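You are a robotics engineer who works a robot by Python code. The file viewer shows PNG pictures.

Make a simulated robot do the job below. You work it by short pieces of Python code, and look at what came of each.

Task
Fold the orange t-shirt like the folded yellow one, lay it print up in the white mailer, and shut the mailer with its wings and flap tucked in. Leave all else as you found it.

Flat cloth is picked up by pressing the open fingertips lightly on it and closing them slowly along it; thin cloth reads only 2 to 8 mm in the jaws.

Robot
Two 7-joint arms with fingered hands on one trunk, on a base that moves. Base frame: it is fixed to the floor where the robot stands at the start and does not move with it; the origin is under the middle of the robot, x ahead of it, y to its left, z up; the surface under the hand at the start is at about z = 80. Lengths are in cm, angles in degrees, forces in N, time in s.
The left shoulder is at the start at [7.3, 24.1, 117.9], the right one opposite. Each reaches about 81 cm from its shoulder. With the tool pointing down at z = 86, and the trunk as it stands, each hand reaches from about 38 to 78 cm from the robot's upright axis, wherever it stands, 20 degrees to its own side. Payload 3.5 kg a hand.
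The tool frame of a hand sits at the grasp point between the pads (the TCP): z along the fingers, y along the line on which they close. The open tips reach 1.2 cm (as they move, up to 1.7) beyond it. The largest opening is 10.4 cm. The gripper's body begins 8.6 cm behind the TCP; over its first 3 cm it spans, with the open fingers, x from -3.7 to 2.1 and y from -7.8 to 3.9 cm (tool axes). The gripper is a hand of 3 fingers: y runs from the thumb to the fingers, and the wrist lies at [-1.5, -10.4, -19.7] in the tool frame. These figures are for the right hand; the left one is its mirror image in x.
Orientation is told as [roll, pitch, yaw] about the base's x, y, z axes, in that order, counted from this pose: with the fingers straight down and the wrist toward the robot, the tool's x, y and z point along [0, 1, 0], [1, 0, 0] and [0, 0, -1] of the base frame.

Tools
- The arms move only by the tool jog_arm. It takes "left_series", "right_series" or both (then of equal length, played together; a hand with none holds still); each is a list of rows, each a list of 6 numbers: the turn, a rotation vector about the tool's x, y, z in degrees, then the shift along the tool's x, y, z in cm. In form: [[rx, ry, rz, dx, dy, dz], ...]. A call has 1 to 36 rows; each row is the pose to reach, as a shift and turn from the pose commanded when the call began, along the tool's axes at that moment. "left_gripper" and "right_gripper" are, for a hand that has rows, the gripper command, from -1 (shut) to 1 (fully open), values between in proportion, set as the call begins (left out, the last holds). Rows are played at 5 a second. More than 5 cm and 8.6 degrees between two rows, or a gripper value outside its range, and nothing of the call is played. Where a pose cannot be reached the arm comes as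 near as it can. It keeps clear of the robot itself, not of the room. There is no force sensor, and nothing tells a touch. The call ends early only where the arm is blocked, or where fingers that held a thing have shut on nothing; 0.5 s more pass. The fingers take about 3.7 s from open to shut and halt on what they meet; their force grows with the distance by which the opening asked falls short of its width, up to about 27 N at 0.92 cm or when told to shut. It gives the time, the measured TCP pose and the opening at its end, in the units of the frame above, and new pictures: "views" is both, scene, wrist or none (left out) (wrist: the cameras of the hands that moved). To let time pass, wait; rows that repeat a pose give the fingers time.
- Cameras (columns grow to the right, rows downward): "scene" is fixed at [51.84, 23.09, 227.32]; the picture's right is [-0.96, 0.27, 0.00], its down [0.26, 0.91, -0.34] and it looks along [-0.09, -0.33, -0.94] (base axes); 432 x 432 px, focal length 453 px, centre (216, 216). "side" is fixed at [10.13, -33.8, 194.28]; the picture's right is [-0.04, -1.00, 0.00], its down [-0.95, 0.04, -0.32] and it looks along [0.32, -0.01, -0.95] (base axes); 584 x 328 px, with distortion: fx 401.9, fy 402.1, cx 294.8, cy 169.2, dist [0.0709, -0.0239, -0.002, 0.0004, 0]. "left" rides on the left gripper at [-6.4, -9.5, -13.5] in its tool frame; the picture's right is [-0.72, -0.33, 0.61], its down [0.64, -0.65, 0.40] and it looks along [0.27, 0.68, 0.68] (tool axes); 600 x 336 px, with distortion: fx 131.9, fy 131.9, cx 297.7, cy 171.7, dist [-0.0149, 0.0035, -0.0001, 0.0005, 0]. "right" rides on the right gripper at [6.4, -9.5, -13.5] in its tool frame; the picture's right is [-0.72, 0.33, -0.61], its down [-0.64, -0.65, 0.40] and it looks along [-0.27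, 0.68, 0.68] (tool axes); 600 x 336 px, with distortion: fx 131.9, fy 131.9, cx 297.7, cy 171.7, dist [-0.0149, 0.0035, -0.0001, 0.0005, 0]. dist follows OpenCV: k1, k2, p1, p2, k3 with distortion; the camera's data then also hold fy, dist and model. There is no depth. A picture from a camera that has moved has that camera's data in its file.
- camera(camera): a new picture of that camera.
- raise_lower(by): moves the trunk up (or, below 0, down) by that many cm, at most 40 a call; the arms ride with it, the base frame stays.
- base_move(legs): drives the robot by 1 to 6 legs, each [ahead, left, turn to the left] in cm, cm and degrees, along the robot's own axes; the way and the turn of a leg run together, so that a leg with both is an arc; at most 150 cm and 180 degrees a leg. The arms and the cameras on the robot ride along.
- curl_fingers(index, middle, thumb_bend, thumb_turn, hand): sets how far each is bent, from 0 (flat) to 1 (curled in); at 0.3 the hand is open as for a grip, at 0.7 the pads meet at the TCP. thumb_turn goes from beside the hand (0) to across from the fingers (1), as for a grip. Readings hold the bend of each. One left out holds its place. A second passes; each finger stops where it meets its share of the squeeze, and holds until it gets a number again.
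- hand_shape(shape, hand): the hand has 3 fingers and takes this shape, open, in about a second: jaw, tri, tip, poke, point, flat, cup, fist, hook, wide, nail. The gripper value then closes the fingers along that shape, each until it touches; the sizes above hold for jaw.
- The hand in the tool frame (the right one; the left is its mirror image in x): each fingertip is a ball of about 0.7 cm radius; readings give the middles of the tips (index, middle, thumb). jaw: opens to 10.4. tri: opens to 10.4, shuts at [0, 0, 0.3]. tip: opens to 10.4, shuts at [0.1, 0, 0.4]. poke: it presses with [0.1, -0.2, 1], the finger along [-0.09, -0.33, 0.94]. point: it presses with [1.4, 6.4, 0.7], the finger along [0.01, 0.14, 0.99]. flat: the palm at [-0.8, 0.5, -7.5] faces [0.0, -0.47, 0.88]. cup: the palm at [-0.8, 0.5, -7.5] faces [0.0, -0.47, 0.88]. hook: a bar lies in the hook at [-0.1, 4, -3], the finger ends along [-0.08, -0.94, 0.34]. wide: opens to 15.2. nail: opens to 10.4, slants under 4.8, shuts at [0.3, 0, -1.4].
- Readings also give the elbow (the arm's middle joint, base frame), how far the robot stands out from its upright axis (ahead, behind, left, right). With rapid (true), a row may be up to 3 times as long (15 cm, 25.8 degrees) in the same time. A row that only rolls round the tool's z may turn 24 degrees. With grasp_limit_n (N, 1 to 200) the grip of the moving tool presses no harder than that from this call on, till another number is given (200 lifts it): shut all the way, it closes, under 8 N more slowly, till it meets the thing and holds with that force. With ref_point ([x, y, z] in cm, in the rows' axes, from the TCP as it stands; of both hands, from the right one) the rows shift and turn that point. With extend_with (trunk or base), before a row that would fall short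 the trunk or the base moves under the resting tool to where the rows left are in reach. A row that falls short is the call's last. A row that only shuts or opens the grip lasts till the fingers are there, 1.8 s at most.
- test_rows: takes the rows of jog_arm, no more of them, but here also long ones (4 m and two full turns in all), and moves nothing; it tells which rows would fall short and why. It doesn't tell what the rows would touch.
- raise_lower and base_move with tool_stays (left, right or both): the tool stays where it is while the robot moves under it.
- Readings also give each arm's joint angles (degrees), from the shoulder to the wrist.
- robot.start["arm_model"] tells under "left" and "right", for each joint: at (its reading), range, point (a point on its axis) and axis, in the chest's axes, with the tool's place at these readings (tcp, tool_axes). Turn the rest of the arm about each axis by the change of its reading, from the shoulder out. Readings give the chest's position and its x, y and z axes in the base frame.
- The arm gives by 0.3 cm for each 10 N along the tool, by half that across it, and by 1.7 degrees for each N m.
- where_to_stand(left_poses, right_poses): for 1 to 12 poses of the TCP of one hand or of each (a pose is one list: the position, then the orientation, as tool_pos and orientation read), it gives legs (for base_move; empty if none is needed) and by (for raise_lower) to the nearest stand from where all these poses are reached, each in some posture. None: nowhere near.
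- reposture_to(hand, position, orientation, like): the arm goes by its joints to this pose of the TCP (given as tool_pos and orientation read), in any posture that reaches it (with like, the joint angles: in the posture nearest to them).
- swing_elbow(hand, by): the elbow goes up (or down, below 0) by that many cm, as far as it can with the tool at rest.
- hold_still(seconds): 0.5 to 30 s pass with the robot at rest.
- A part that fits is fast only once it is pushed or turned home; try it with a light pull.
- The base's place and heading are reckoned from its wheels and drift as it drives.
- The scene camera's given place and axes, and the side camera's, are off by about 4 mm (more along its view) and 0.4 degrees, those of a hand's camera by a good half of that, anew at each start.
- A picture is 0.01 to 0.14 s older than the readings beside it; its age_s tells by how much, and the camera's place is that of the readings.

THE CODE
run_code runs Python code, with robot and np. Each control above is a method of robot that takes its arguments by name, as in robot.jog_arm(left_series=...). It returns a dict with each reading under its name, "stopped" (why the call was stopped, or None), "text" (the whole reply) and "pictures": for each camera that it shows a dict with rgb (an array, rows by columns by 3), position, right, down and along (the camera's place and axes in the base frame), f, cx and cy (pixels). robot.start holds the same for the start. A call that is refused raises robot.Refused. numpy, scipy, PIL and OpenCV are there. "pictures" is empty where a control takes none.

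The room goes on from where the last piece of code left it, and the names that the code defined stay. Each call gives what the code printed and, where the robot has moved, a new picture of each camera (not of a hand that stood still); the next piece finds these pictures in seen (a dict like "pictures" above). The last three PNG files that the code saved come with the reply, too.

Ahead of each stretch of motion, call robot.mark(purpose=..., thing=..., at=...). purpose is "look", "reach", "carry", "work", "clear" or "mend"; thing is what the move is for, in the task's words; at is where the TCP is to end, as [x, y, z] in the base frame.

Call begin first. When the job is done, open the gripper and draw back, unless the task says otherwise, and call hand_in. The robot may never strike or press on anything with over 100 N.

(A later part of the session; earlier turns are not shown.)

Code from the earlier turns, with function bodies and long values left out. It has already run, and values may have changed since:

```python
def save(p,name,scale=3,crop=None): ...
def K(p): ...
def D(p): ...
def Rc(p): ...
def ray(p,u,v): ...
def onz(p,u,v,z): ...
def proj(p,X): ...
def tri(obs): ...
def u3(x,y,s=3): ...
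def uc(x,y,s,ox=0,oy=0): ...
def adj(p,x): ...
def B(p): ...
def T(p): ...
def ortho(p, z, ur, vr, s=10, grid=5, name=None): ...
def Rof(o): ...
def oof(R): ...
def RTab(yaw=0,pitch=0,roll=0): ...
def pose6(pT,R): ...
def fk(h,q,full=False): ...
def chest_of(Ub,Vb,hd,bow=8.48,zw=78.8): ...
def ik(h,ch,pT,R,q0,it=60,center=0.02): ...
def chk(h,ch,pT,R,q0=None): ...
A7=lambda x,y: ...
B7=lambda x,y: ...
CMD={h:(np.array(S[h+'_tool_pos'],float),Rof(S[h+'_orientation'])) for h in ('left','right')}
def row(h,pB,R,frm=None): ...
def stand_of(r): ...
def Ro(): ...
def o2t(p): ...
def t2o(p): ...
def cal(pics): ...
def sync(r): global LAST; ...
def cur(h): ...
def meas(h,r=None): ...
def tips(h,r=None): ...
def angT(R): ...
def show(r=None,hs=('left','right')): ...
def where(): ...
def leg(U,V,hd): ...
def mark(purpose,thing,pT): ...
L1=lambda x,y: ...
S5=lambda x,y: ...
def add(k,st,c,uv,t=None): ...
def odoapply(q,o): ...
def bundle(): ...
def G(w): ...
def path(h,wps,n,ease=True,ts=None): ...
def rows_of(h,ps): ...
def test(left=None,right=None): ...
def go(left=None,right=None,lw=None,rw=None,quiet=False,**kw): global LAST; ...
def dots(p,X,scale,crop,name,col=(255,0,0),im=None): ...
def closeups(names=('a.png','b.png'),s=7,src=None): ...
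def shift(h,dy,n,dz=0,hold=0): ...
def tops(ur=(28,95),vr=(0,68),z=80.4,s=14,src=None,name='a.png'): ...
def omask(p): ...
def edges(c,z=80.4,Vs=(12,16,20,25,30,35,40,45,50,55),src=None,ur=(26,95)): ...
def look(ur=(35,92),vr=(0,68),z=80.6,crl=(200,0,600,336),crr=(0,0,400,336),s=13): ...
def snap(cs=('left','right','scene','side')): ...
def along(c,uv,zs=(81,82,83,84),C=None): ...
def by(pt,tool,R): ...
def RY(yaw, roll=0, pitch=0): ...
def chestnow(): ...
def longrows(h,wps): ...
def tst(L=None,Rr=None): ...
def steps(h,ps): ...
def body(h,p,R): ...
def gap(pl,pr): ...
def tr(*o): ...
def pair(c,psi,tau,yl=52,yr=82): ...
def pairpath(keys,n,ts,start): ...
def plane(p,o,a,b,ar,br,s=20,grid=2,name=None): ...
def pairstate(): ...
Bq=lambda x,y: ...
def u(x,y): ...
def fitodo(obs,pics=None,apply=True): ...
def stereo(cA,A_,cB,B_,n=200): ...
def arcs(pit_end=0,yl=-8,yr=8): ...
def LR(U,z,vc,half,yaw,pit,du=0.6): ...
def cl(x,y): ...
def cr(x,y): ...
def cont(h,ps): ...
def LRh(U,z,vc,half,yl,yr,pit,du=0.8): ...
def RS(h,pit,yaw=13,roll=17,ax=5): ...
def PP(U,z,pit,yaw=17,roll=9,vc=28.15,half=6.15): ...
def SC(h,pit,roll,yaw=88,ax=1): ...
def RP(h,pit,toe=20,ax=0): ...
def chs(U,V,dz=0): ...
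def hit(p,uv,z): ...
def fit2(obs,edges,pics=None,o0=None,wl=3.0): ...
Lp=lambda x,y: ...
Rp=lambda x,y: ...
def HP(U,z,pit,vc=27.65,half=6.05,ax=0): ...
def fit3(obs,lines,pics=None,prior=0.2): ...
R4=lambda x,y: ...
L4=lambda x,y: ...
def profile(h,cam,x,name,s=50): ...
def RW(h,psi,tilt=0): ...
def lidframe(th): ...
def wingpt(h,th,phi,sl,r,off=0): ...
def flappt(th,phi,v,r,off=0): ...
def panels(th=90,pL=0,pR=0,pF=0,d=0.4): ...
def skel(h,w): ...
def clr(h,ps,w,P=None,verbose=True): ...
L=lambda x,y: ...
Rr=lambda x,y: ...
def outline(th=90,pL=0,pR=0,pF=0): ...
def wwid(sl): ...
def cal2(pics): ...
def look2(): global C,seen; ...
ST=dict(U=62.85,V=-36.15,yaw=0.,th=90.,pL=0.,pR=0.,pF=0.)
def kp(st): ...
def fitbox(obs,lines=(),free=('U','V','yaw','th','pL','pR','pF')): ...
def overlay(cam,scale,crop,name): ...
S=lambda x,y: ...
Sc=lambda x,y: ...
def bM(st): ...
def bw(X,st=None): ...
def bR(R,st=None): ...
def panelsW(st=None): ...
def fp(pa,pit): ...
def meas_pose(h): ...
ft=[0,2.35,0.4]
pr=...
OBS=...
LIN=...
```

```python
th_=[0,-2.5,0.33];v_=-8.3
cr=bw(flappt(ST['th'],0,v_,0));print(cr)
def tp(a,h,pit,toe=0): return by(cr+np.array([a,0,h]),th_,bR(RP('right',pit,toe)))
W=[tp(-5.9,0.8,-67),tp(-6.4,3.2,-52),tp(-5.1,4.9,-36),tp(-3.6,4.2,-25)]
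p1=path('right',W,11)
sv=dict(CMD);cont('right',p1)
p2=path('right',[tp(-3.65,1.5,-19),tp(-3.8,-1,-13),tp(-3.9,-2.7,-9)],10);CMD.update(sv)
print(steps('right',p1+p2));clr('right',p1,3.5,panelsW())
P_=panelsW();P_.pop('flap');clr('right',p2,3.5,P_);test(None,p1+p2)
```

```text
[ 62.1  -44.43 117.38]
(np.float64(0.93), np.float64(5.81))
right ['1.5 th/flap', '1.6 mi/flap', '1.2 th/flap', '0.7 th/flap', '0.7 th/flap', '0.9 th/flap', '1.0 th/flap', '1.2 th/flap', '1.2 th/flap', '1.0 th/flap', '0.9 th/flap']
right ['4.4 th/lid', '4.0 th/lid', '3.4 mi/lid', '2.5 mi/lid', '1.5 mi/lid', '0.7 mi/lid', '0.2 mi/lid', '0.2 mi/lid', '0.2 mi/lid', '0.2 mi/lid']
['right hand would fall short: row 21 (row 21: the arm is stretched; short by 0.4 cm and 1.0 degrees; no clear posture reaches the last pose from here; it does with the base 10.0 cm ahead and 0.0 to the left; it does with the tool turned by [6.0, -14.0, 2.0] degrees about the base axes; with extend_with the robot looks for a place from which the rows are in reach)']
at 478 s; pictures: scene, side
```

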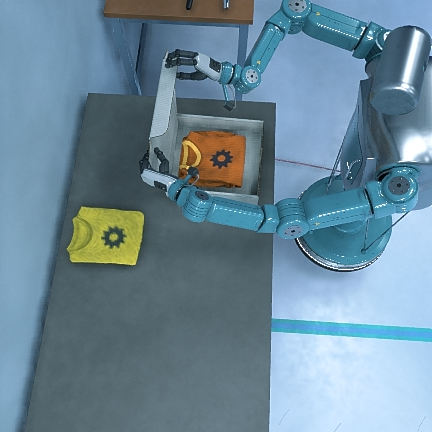

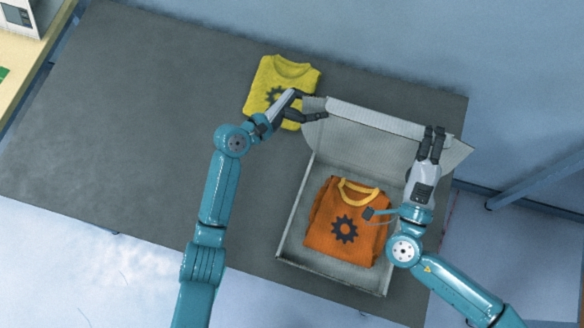

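```python
W=[tp(-5.9,0.8,-67,2),tp(-6.4,3.2,-53,5),tp(-5.1,4.9,-38,8),tp(-3.6,4.2,-27,10),tp(-3.6,1.5,-22,10),tp(-3.7,-1,-18,10),tp(-3.75,-2.7,-16,10)]
pr=path('right',W,19)
print(steps('right',pr));clr('right',pr[:11],3.5,panelsW());clr('right',pr[11:],3.5,P_)
if test(None,pr):
    mark('work','front flap of the mailer',pr[-1][0])
    r=go(None,pr)
    look2()
    save(seen['left'],'left.png',2,None);save(seen['right'],'right.png',2,None);save(seen['side'],'side.png',5,(250,70,490,310))
```

```text
(np.float64(1.83), np.float64(4.24))
right ['1.5 th/flap', '1.5 in/flap', '1.6 th/flap', '1.3 th/flap', '0.9 th/flap', '0.6 th/flap', '0.7 th/flap', '0.9 th/flap', '0.9 th/flap', '1.1 th/flap', '1.2 th/flap']
right ['5.9 th/lid', '5.2 th/lid', '4.7 th/lid', '3.5 mi/lid', '1.7 mi/lid', '0.5 mi/lid', '0.1 in/lid', '0.1 in/lid']
['every row is in reach']
t 482.1 stopped None chest z 112.39
right at [ 60.58 -44.57 115.94] rpy [ 10.1 -15.7  -2.1] lag [-0.07  0.01  0.25] w 3.54 bend [0.57, 0.57, 0.56, 1.0] elbow [ 23. -63. 122.] q [120.  11. -82.  47.  67. -64.  46.]
    tips tool [[0.57, 2.38, 0.36], [-1.18, 2.41, 0.46], [0.0, -2.81, 0.31]] table [[62.96, -44.03, 116.34], [63.04, -45.74, 115.96], [57.96, -44.42, 114.89]]
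at 482 s; pictures: scene, right, side, left.png, right.png, side.png
```

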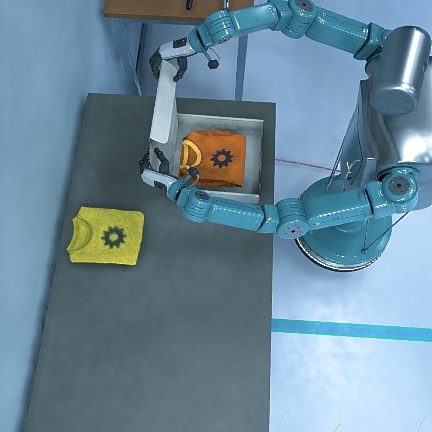

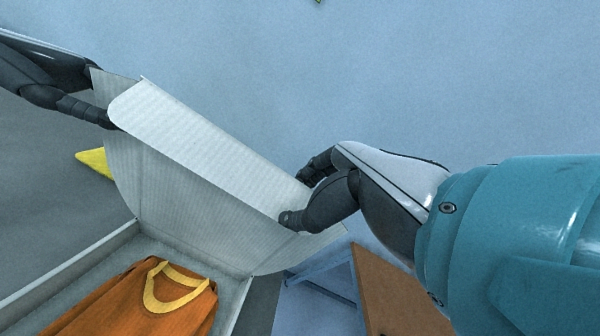

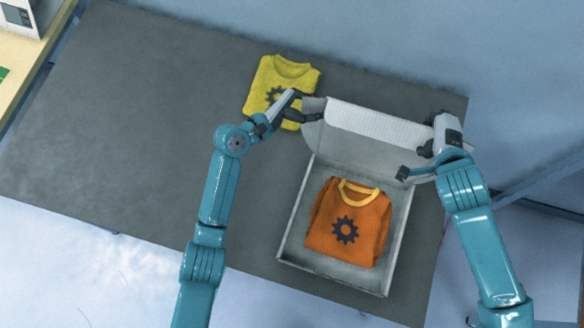

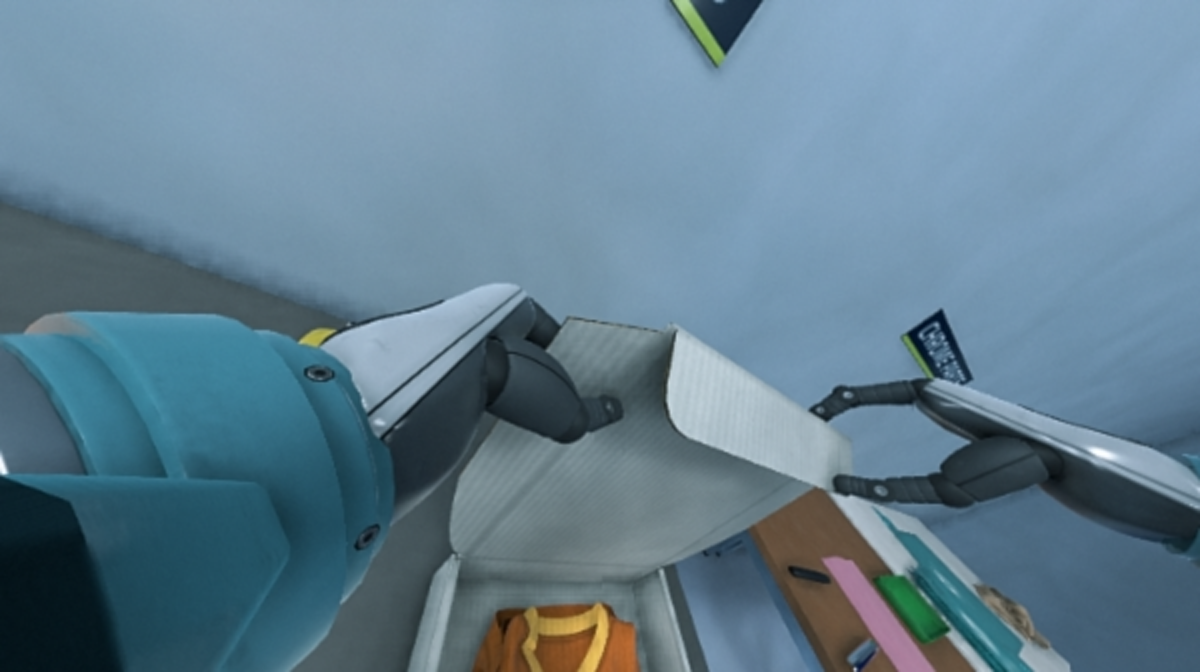

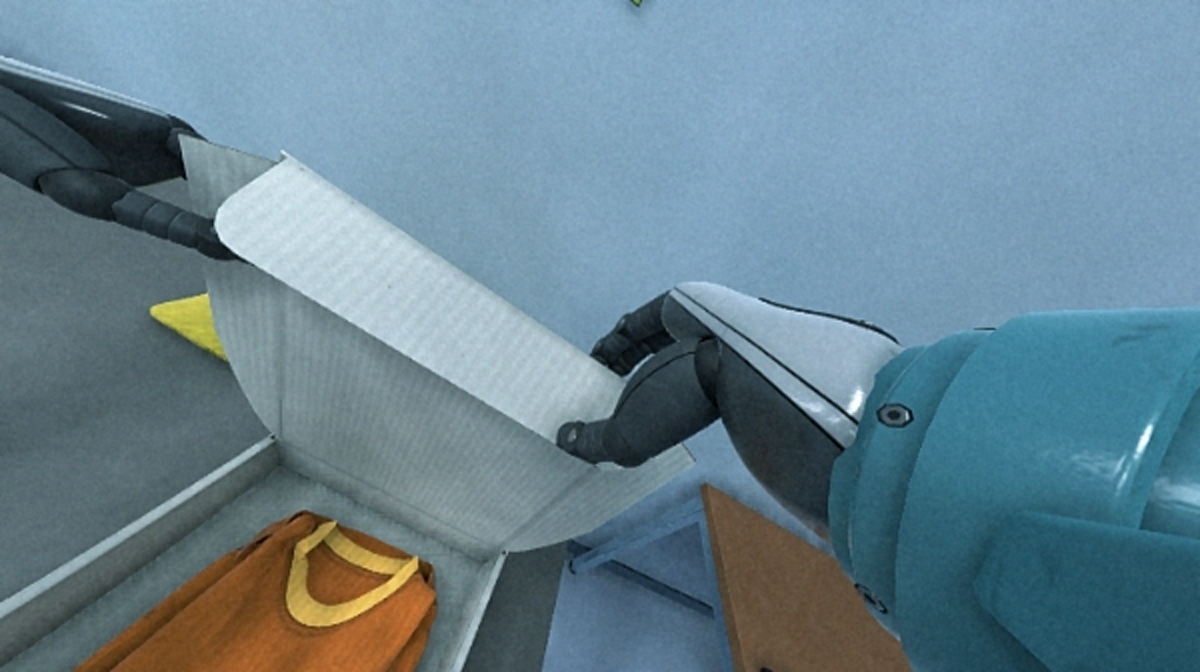

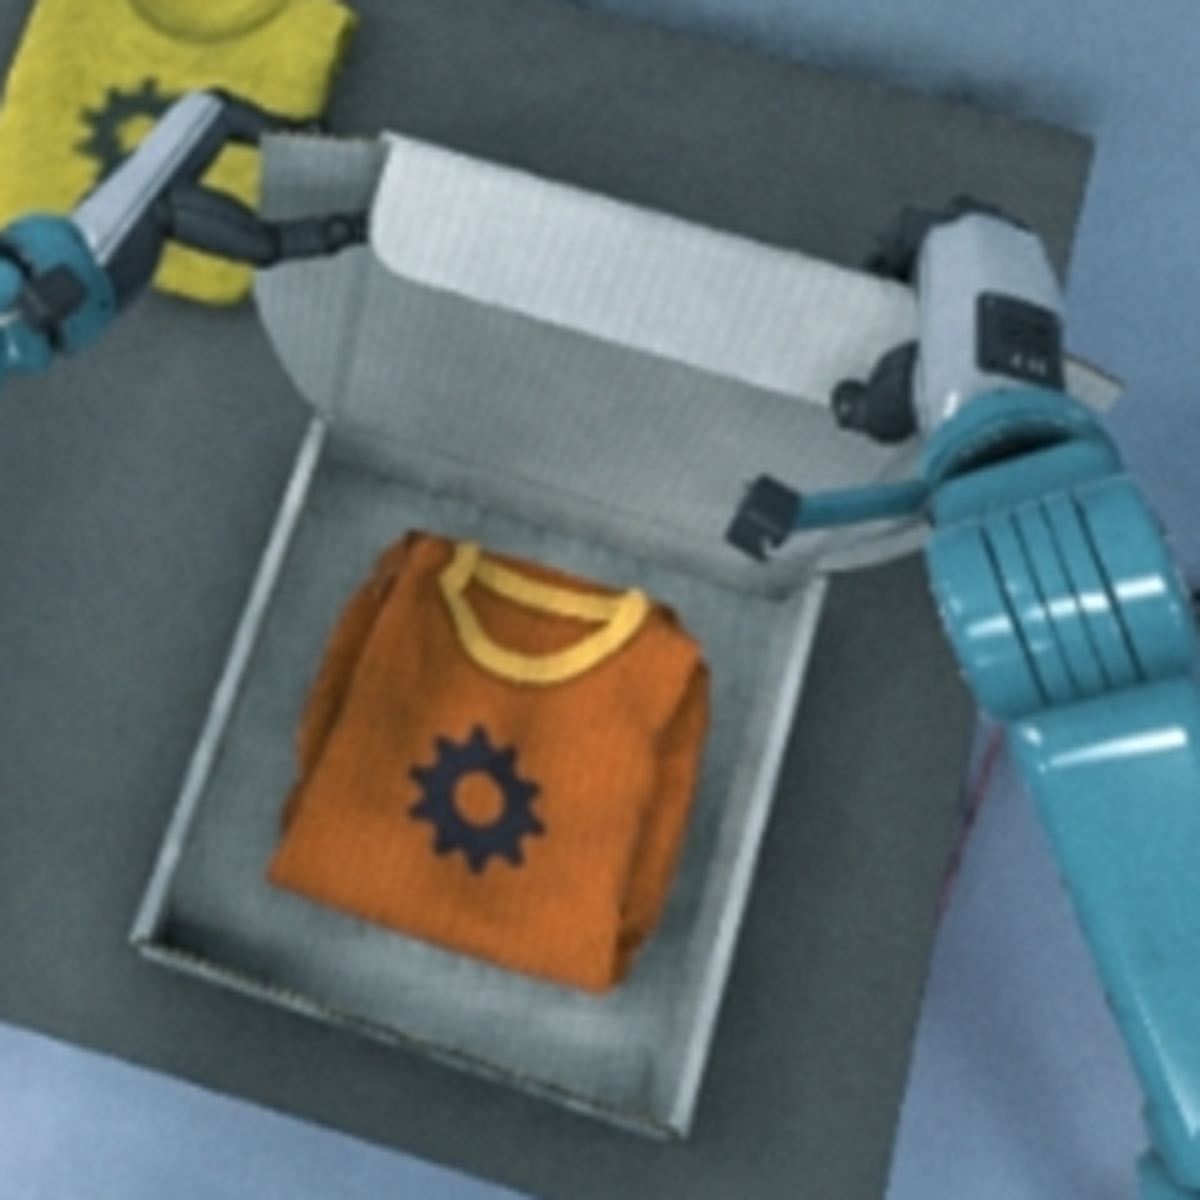

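```python
p,R=cur('right')
pr=path('right',[(p+np.array([0.95,0,-1.25]),R)],6);pr+=[pr[-1]]*3
r=go(None,pr,rw=0,grasp_limit_n=200)
look2()
save(seen['left'],'left.png',2,None);save(seen['right'],'right.png',2,None);save(seen['side'],'side.png',5,(250,70,490,310))
```

```text
t 484.4 stopped None chest z 112.4
right at [ 61.57 -44.61 114.55] rpy [ 10.  -15.8  -2.1] lag [-0.04 -0.03  0.11] w 2.4 bend [0.62, 0.62, 0.63, 1.0] elbow [ 24. -63. 121.] q [118.  10. -82.  45.  67. -62.  44.]
    tips tool [[0.64, 1.82, 0.34], [-1.05, 1.83, 0.28], [-0.12, -1.43, 0.26]] table [[63.4, -43.99, 114.83], [63.42, -45.66, 114.61], [60.27, -44.64, 113.89]]
at 485 s; pictures: scene, right, side, left.png, right.png, side.png
```

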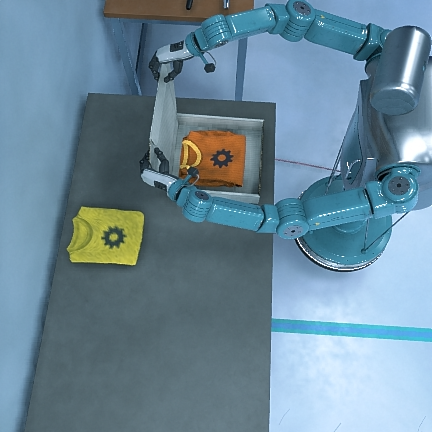

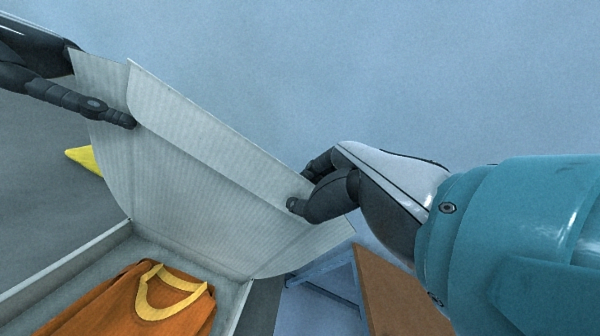

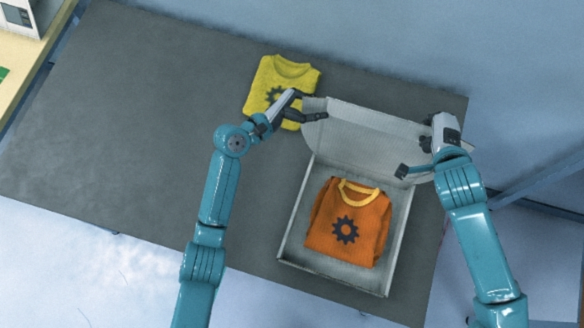

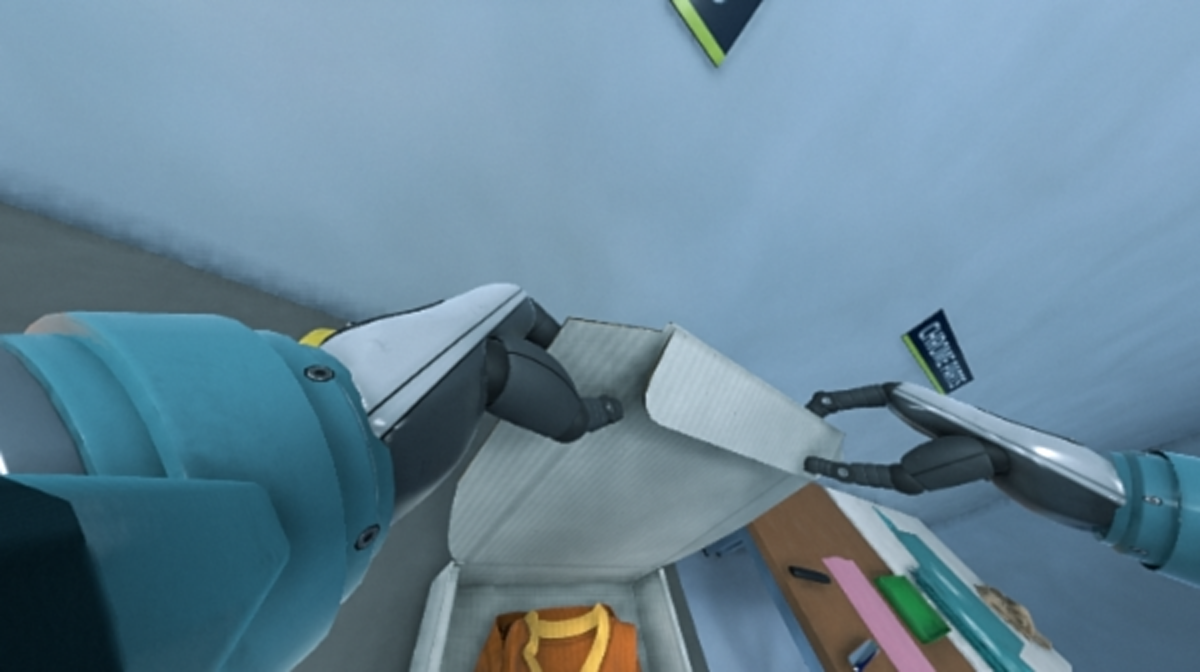

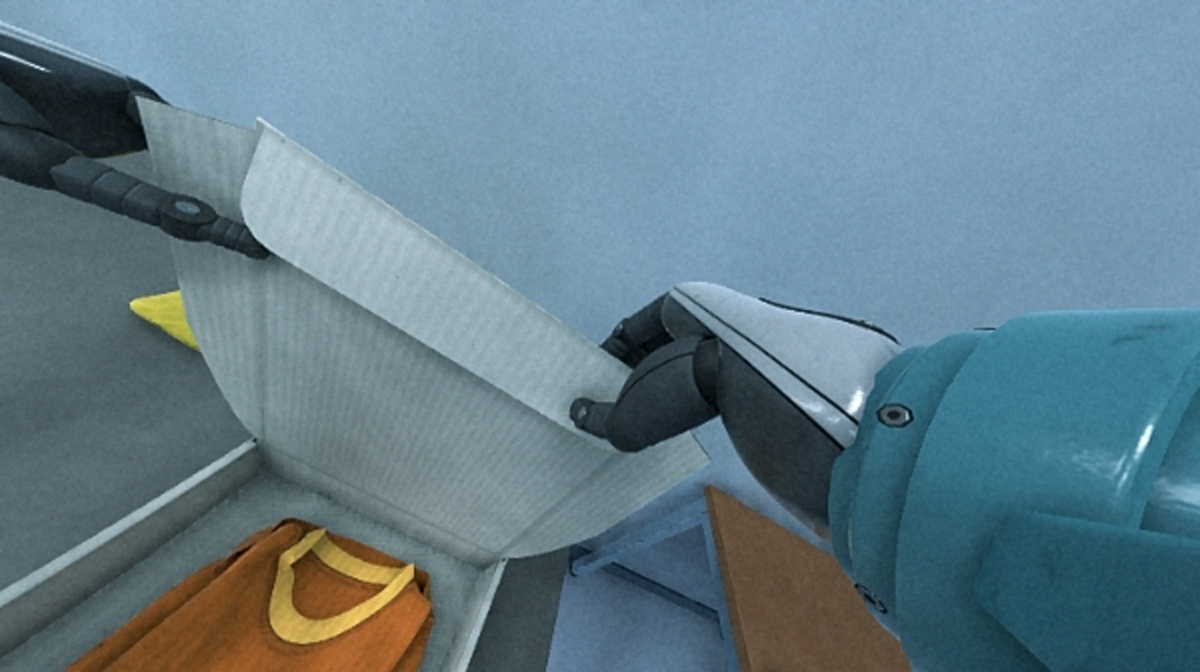

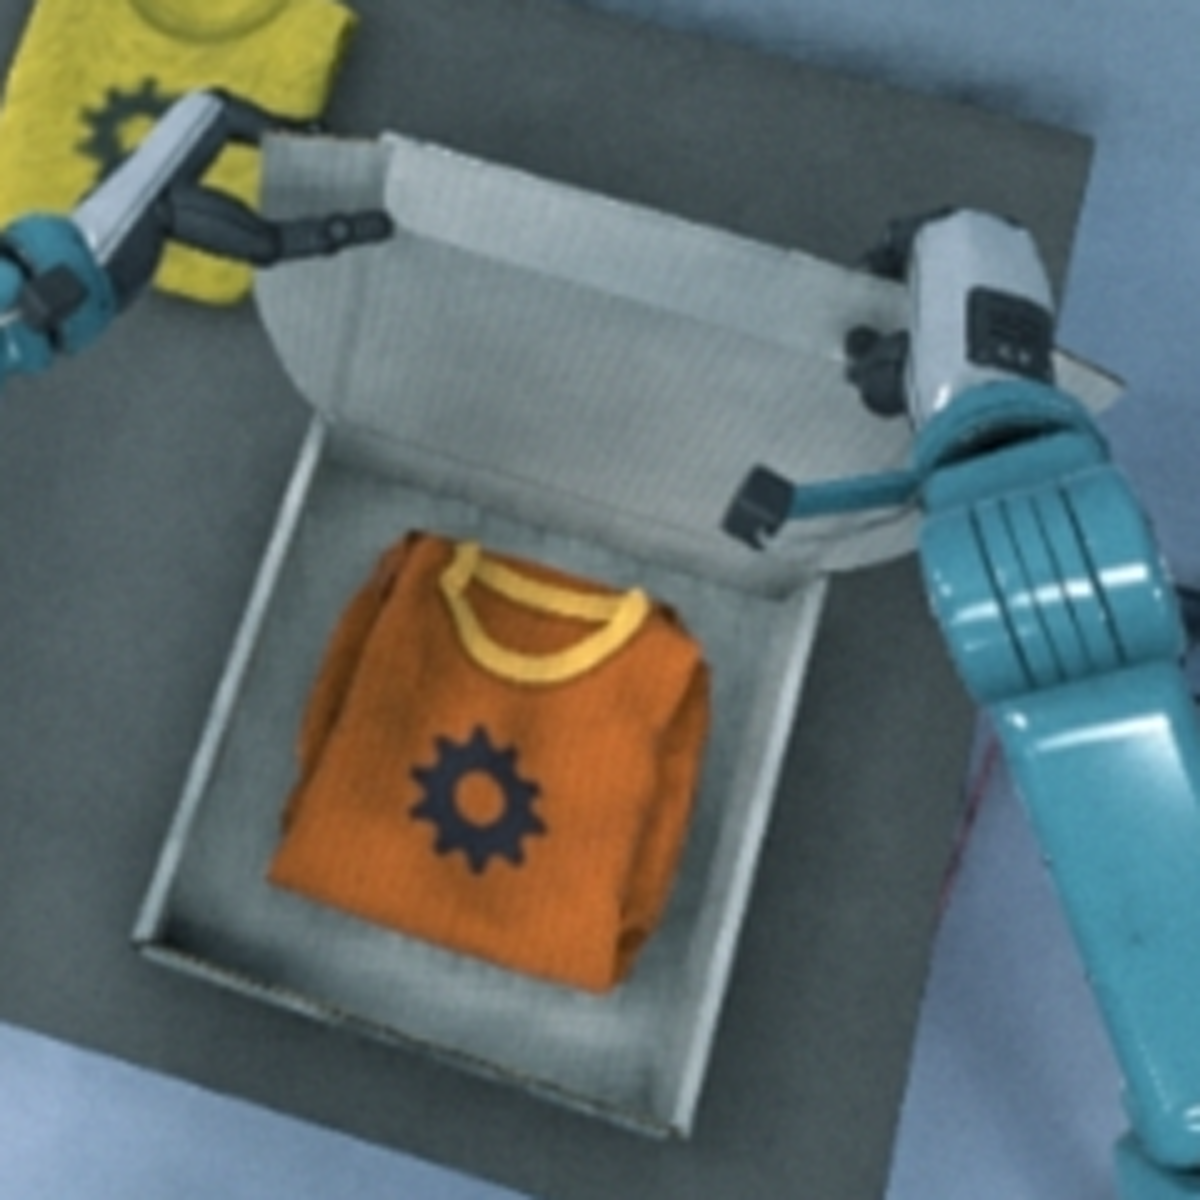

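```python
ST.update(pF=158)
OBS=[('bfl',S(131,943)),('bfr',S(690,1137)),('hL',S(318,419)),('hL',L(450,562)),('hR',L(669,566)),('hL',Rr(252,438)),('hR',Rr(500,559)),
 ('wL',L(568,317)),('wL',S(263,132)),('wL',Rr(135,96)),('wR',Rr(710,461)),('wR',S(1127,384)),('nL',L(671,323)),('nL',Rr(259,118)),('nL',S(386,132))]
LIN=[(('fL','fR'),L(700,440)),(('fL','fR'),L(790,472)),(('fL','fR'),Rr(400,329)),(('fL','fR'),Rr(540,414)),(('fL','fR'),S(700,316))]
fitbox(OBS,LIN,free=('U','V','yaw','th','pL','pR','pF'))
print(bw(flappt(ST['th'],0,v_,0)))
```

```text
{'U': 61.0, 'V': -35.91, 'yaw': -1.24, 'th': 93.27, 'pL': 3.06, 'pR': 0.86, 'pF': 160.13, 'dz': 0.0, 'pitch': 0.0, 'roll': 0.0} res [ 0.5  1.5 -0.6  1.3  0.5  1.1  2.2 -0.6 -3.9  1.3  2.2  0.4  1.6 -0.2 -2.6 -1.  -1.2  1.  -0.2  1.  -0.9 -0.1  0.   0.4 -0.1 -0.9 -0.4  2.2 -0.3  0.7  1.7
  0.3 -0.1  0.3 -3.4]
[ 62.58 -44.25 117.35]
at 485 s; pictures: none, as the robot has not moved
```

```python
cr=bw(flappt(ST['th'],0,v_,0))
mark('clear','front flap of the mailer',[60.5,-44.5,122])
W=[tp(-3.3,-2.6,-16,10),tp(-3.8,-0.5,-19,10),tp(-3.7,3.0,-25,10)]
pr=path('right',W,9)
if test(None,pr):
    r=go(None,pr,rw=4.0)
    look2()
    save(seen['left'],'left.png',2,None);save(seen['right'],'right.png',2,None);save(seen['side'],'side.png',5,(250,70,490,310))
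```

```text
['every row is in reach']
t 487.6 stopped None chest z 112.4
right at [ 61.05 -44.43 121.71] rpy [ 10.1 -25.   -1.5] lag [ 0.04 -0.08  0.01] w 4.05 bend [0.55, 0.54, 0.54, 1.0] elbow [ 23. -64. 123.] q [122.  12. -80.  50.  62. -61.  47.]
    tips tool [[0.68, 2.68, 0.49], [-1.03, 2.87, 0.43], [-0.06, -2.87, 0.32]] table [[63.65, -43.74, 122.51], [63.88, -45.44, 122.38], [58.59, -44.37, 120.2]]
at 488 s; pictures: scene, right, side, left.png, right.png, side.png
```

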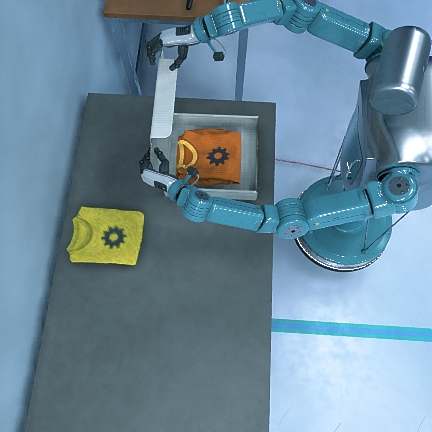

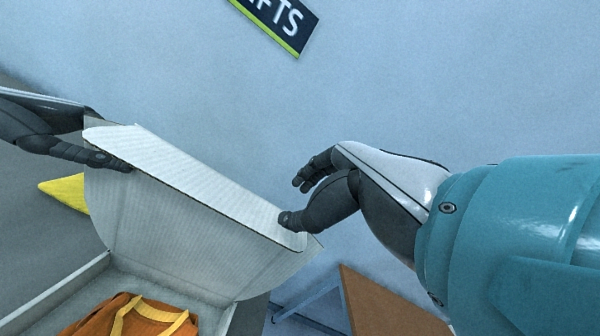

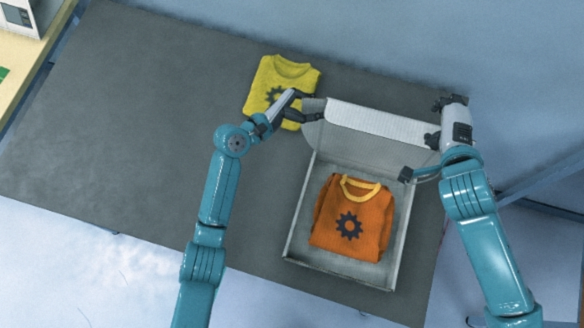

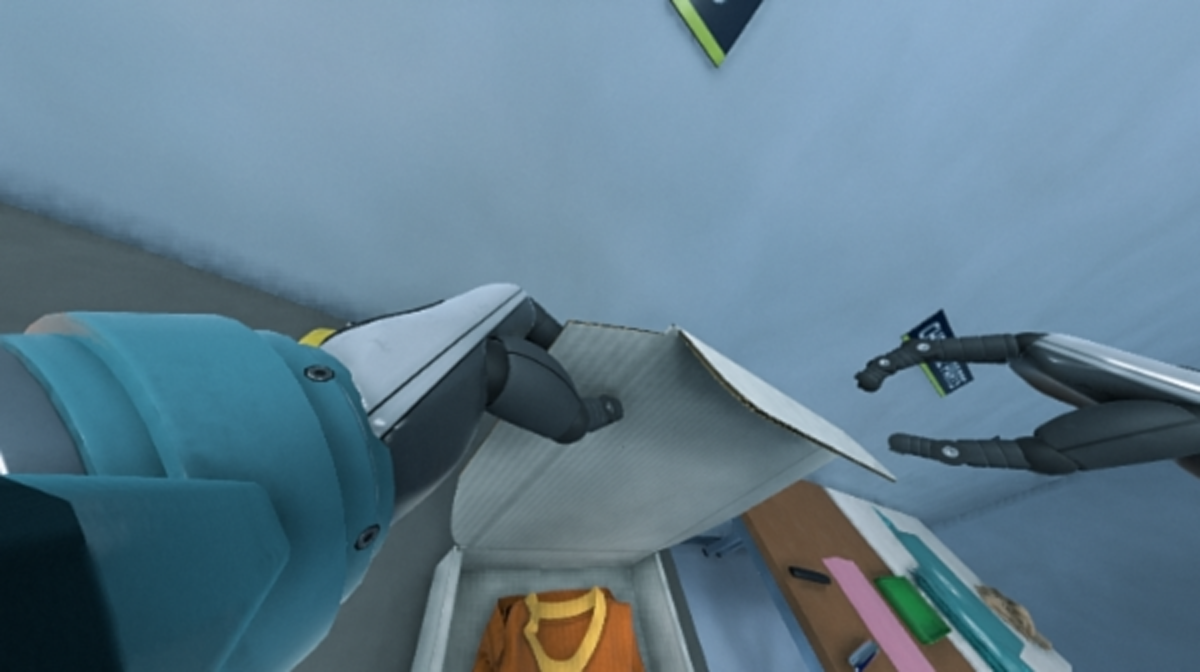

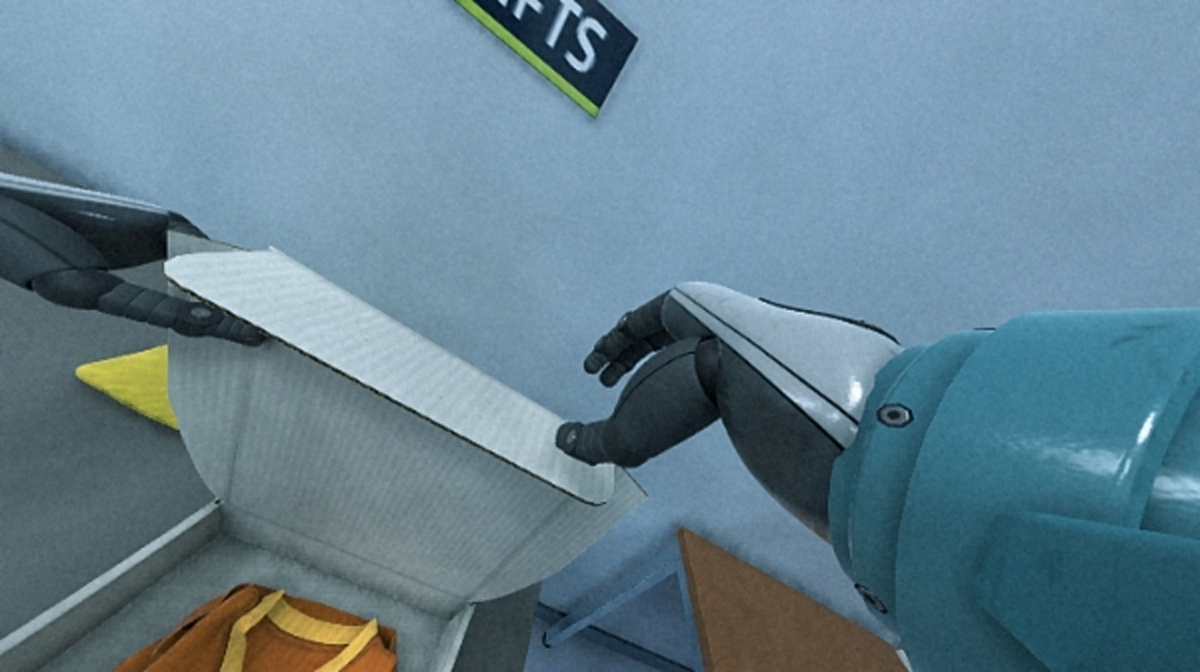

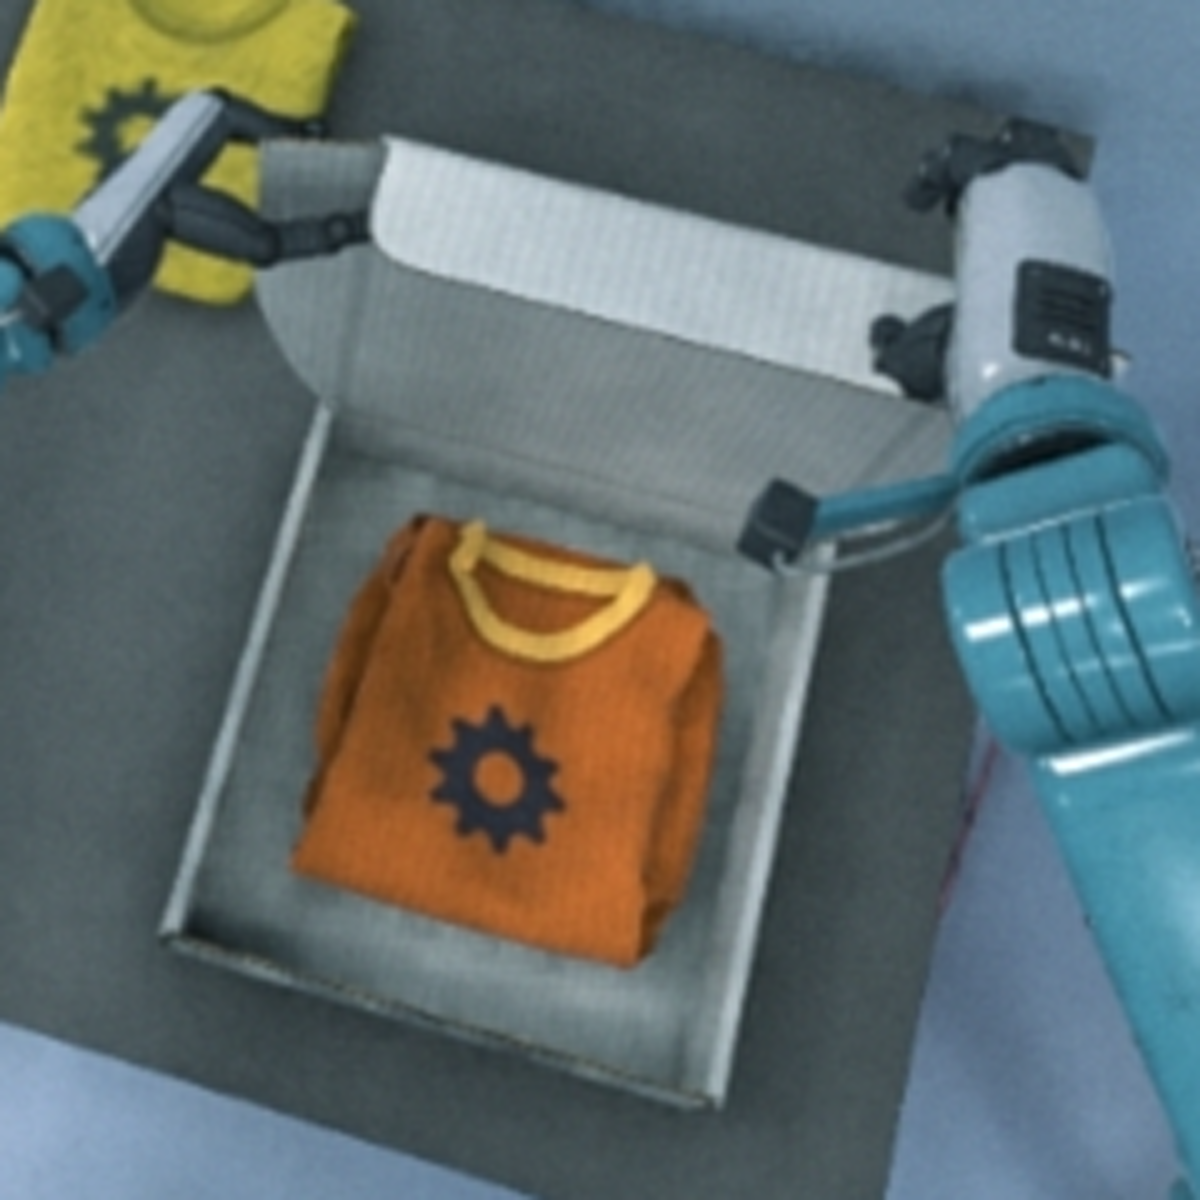

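```python
ST.update(pF=95,U=62.7,th=90,yaw=0)
OBS=[('bfl',S(160,937)),('bfr',S(725,1109)),('hL',S(324,402)),('hL',L(455,545)),('hR',L(662,551)),('hL',Rr(215,499)),('hR',Rr(471,603)),
 ('wL',L(567,321)),('wL',S(259,140)),('wL',Rr(166,231)),('wR',Rr(649,495)),('wR',S(1131,358)),('nL',L(674,325)),('nL',Rr(271,247)),('nL',S(387,137))]
LIN=[(('fL','fR'),L(790,428)),(('fL','fR'),L(860,463)),(('fL','fR'),Rr(300,351)),(('fL','fR'),Rr(520,468)),(('fL','fR'),S(700,343))]
fitbox(OBS,LIN,free=('U','V','yaw','th','pL','pR','pF'))
print(bw(flappt(ST['th'],0,v_,0)))
```

```text
{'U': 62.58, 'V': -36.06, 'yaw': 0.68, 'th': 90.7, 'pL': 3.43, 'pR': -1.43, 'pF': 90.12, 'dz': 0.0, 'pitch': 0.0, 'roll': 0.0} res [ 0.4  0.  -1.1  0.2  0.9  1.3  1.6  1.5 -2.5  0.6  2.9  0.4  0.8 -0.4 -0.9 -0.8 -0.3  0.9 -0.1 -0.5 -1.3 -0.3  0.8  0.7  0.2 -0.5  0.   0.5 -0.4  0.7 -0.1
 -0.5  0.5  0.3 -0.7]
[ 63.06 -44.35 117.4 ]
at 488 s; pictures: none, as the robot has not moved
```

```python
SW=25.5
def wp(h,ph,psi,tilt=12,r=4.2,off=0,tool=(0,0,0.35),th=None,sl=None,st=None):
    st=st or ST
    return by(bw(wingpt(h,st['th'] if th is None else th,ph,SW if sl is None else sl,r,off),st),tool,bR(RW(h,psi,tilt),st))
st0=dict(ST,th=90.3,pL=1,pR=0)
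eL=wp('left',0,20,st=st0);eR=wp('right',0,20,st=st0);print(eL[0],eR[0])
p,R=cur('left')
pl=path('left',[(p+np.array([0,0.05,0]),R),eL],14,ts=np.array([0.3,1.]))
pr=path('right',[([62.0,-51.5,120.6],RP('right',-15,38)),([62.5,-55.0,115.5],bR(RW('right',16,24))),eR],14)
print(steps('left',pl),steps('right',pr));clr('left',pl,4,panelsW(st0));clr('right',pr,4,panelsW(st0));test(pl,pr)
```

```text
[ 62.38 -17.94 112.02] [ 62.81 -54.18 112.02]
(np.float64(0.67), np.float64(1.31)) (np.float64(1.44), np.float64(7.23))
left ['1.3 th/lid', '1.3 th/lid', '1.3 th/lid', '1.3 th/lid', '1.3 th/lid', '1.4 th/lid', '1.4 th/lid', '1.4 th/wl', '1.5 th/wl', '1.5 th/wl', '1.6 th/wl', '1.6 th/wl', '1.7 th/wl', '1.7 mi/wl']
right ['2.0 th/flap', '2.0 th/flap', '1.9 th/flap', '1.8 th/flap', '1.8 th/flap', '2.1 th/flap', '2.5 th/flap', '2.7 mi/wr', '2.0 mi/wr', '1.4 mi/wr', '1.3 mi/wr', '1.4 mi/wr', '1.5 mi/wr', '1.6 mi/wr']
['every row is in reach']
at 488 s; pictures: scene, side
```

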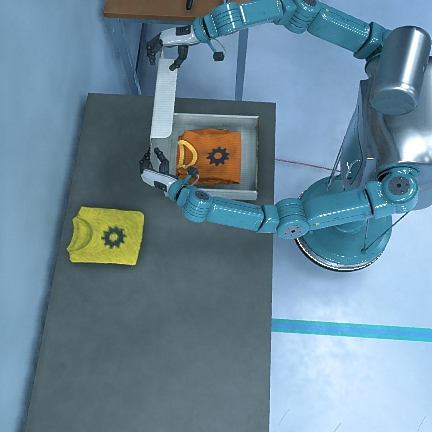

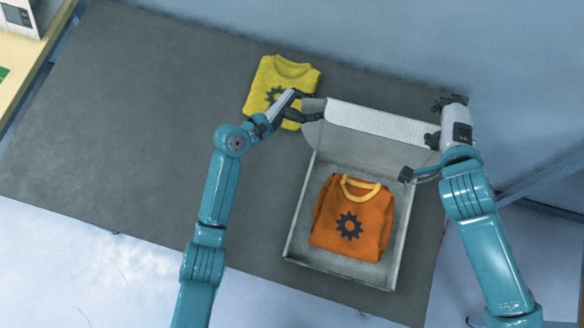

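```python
mark('reach','wings of the mailer',eR[0])
r=go(pl,pr,lw=3.2,rw=3.4)
look2()
save(seen['left'],'left.png',2,None);save(seen['right'],'right.png',2,None);save(seen['side'],'side.png',5,(250,70,490,310))
```

```text
t 490.9 stopped None chest z 112.48
left at [ 62.28 -18.04 112.1 ] rpy [-77.9   0.1  20.4] lag [-0.1  -0.1   0.08] w 3.27 bend [0.58, 0.58, 0.59, 1.0] elbow [ 21.  -4. 102.] q [ 76.  19. -14.  61.  64. -51.  50.]
    tips tool [[-0.49, 2.26, 0.32], [1.16, 2.27, 0.38], [0.01, -2.39, 0.28]] table [[64.55, -17.64, 112.51], [64.45, -17.37, 110.88], [60.14, -19.13, 112.04]]
right at [ 62.87 -54.25 112.  ] rpy [ 77.9   0.1 -19.6] lag [ 0.06 -0.07 -0.02] w 3.24 bend [0.57, 0.57, 0.58, 1.0] elbow [ 20. -77. 108.] q [ 88.  36. -58.  63.  92. -28.  60.]
    tips tool [[0.57, 2.46, 0.38], [-1.15, 2.42, 0.4], [-0.02, -2.52, 0.24]] table [[65.35, -54.61, 112.47], [65.2, -54.92, 110.79], [60.57, -53.19, 111.93]]
at 491 s; pictures: scene, right, left, side, left.png, right.png, side.png
```

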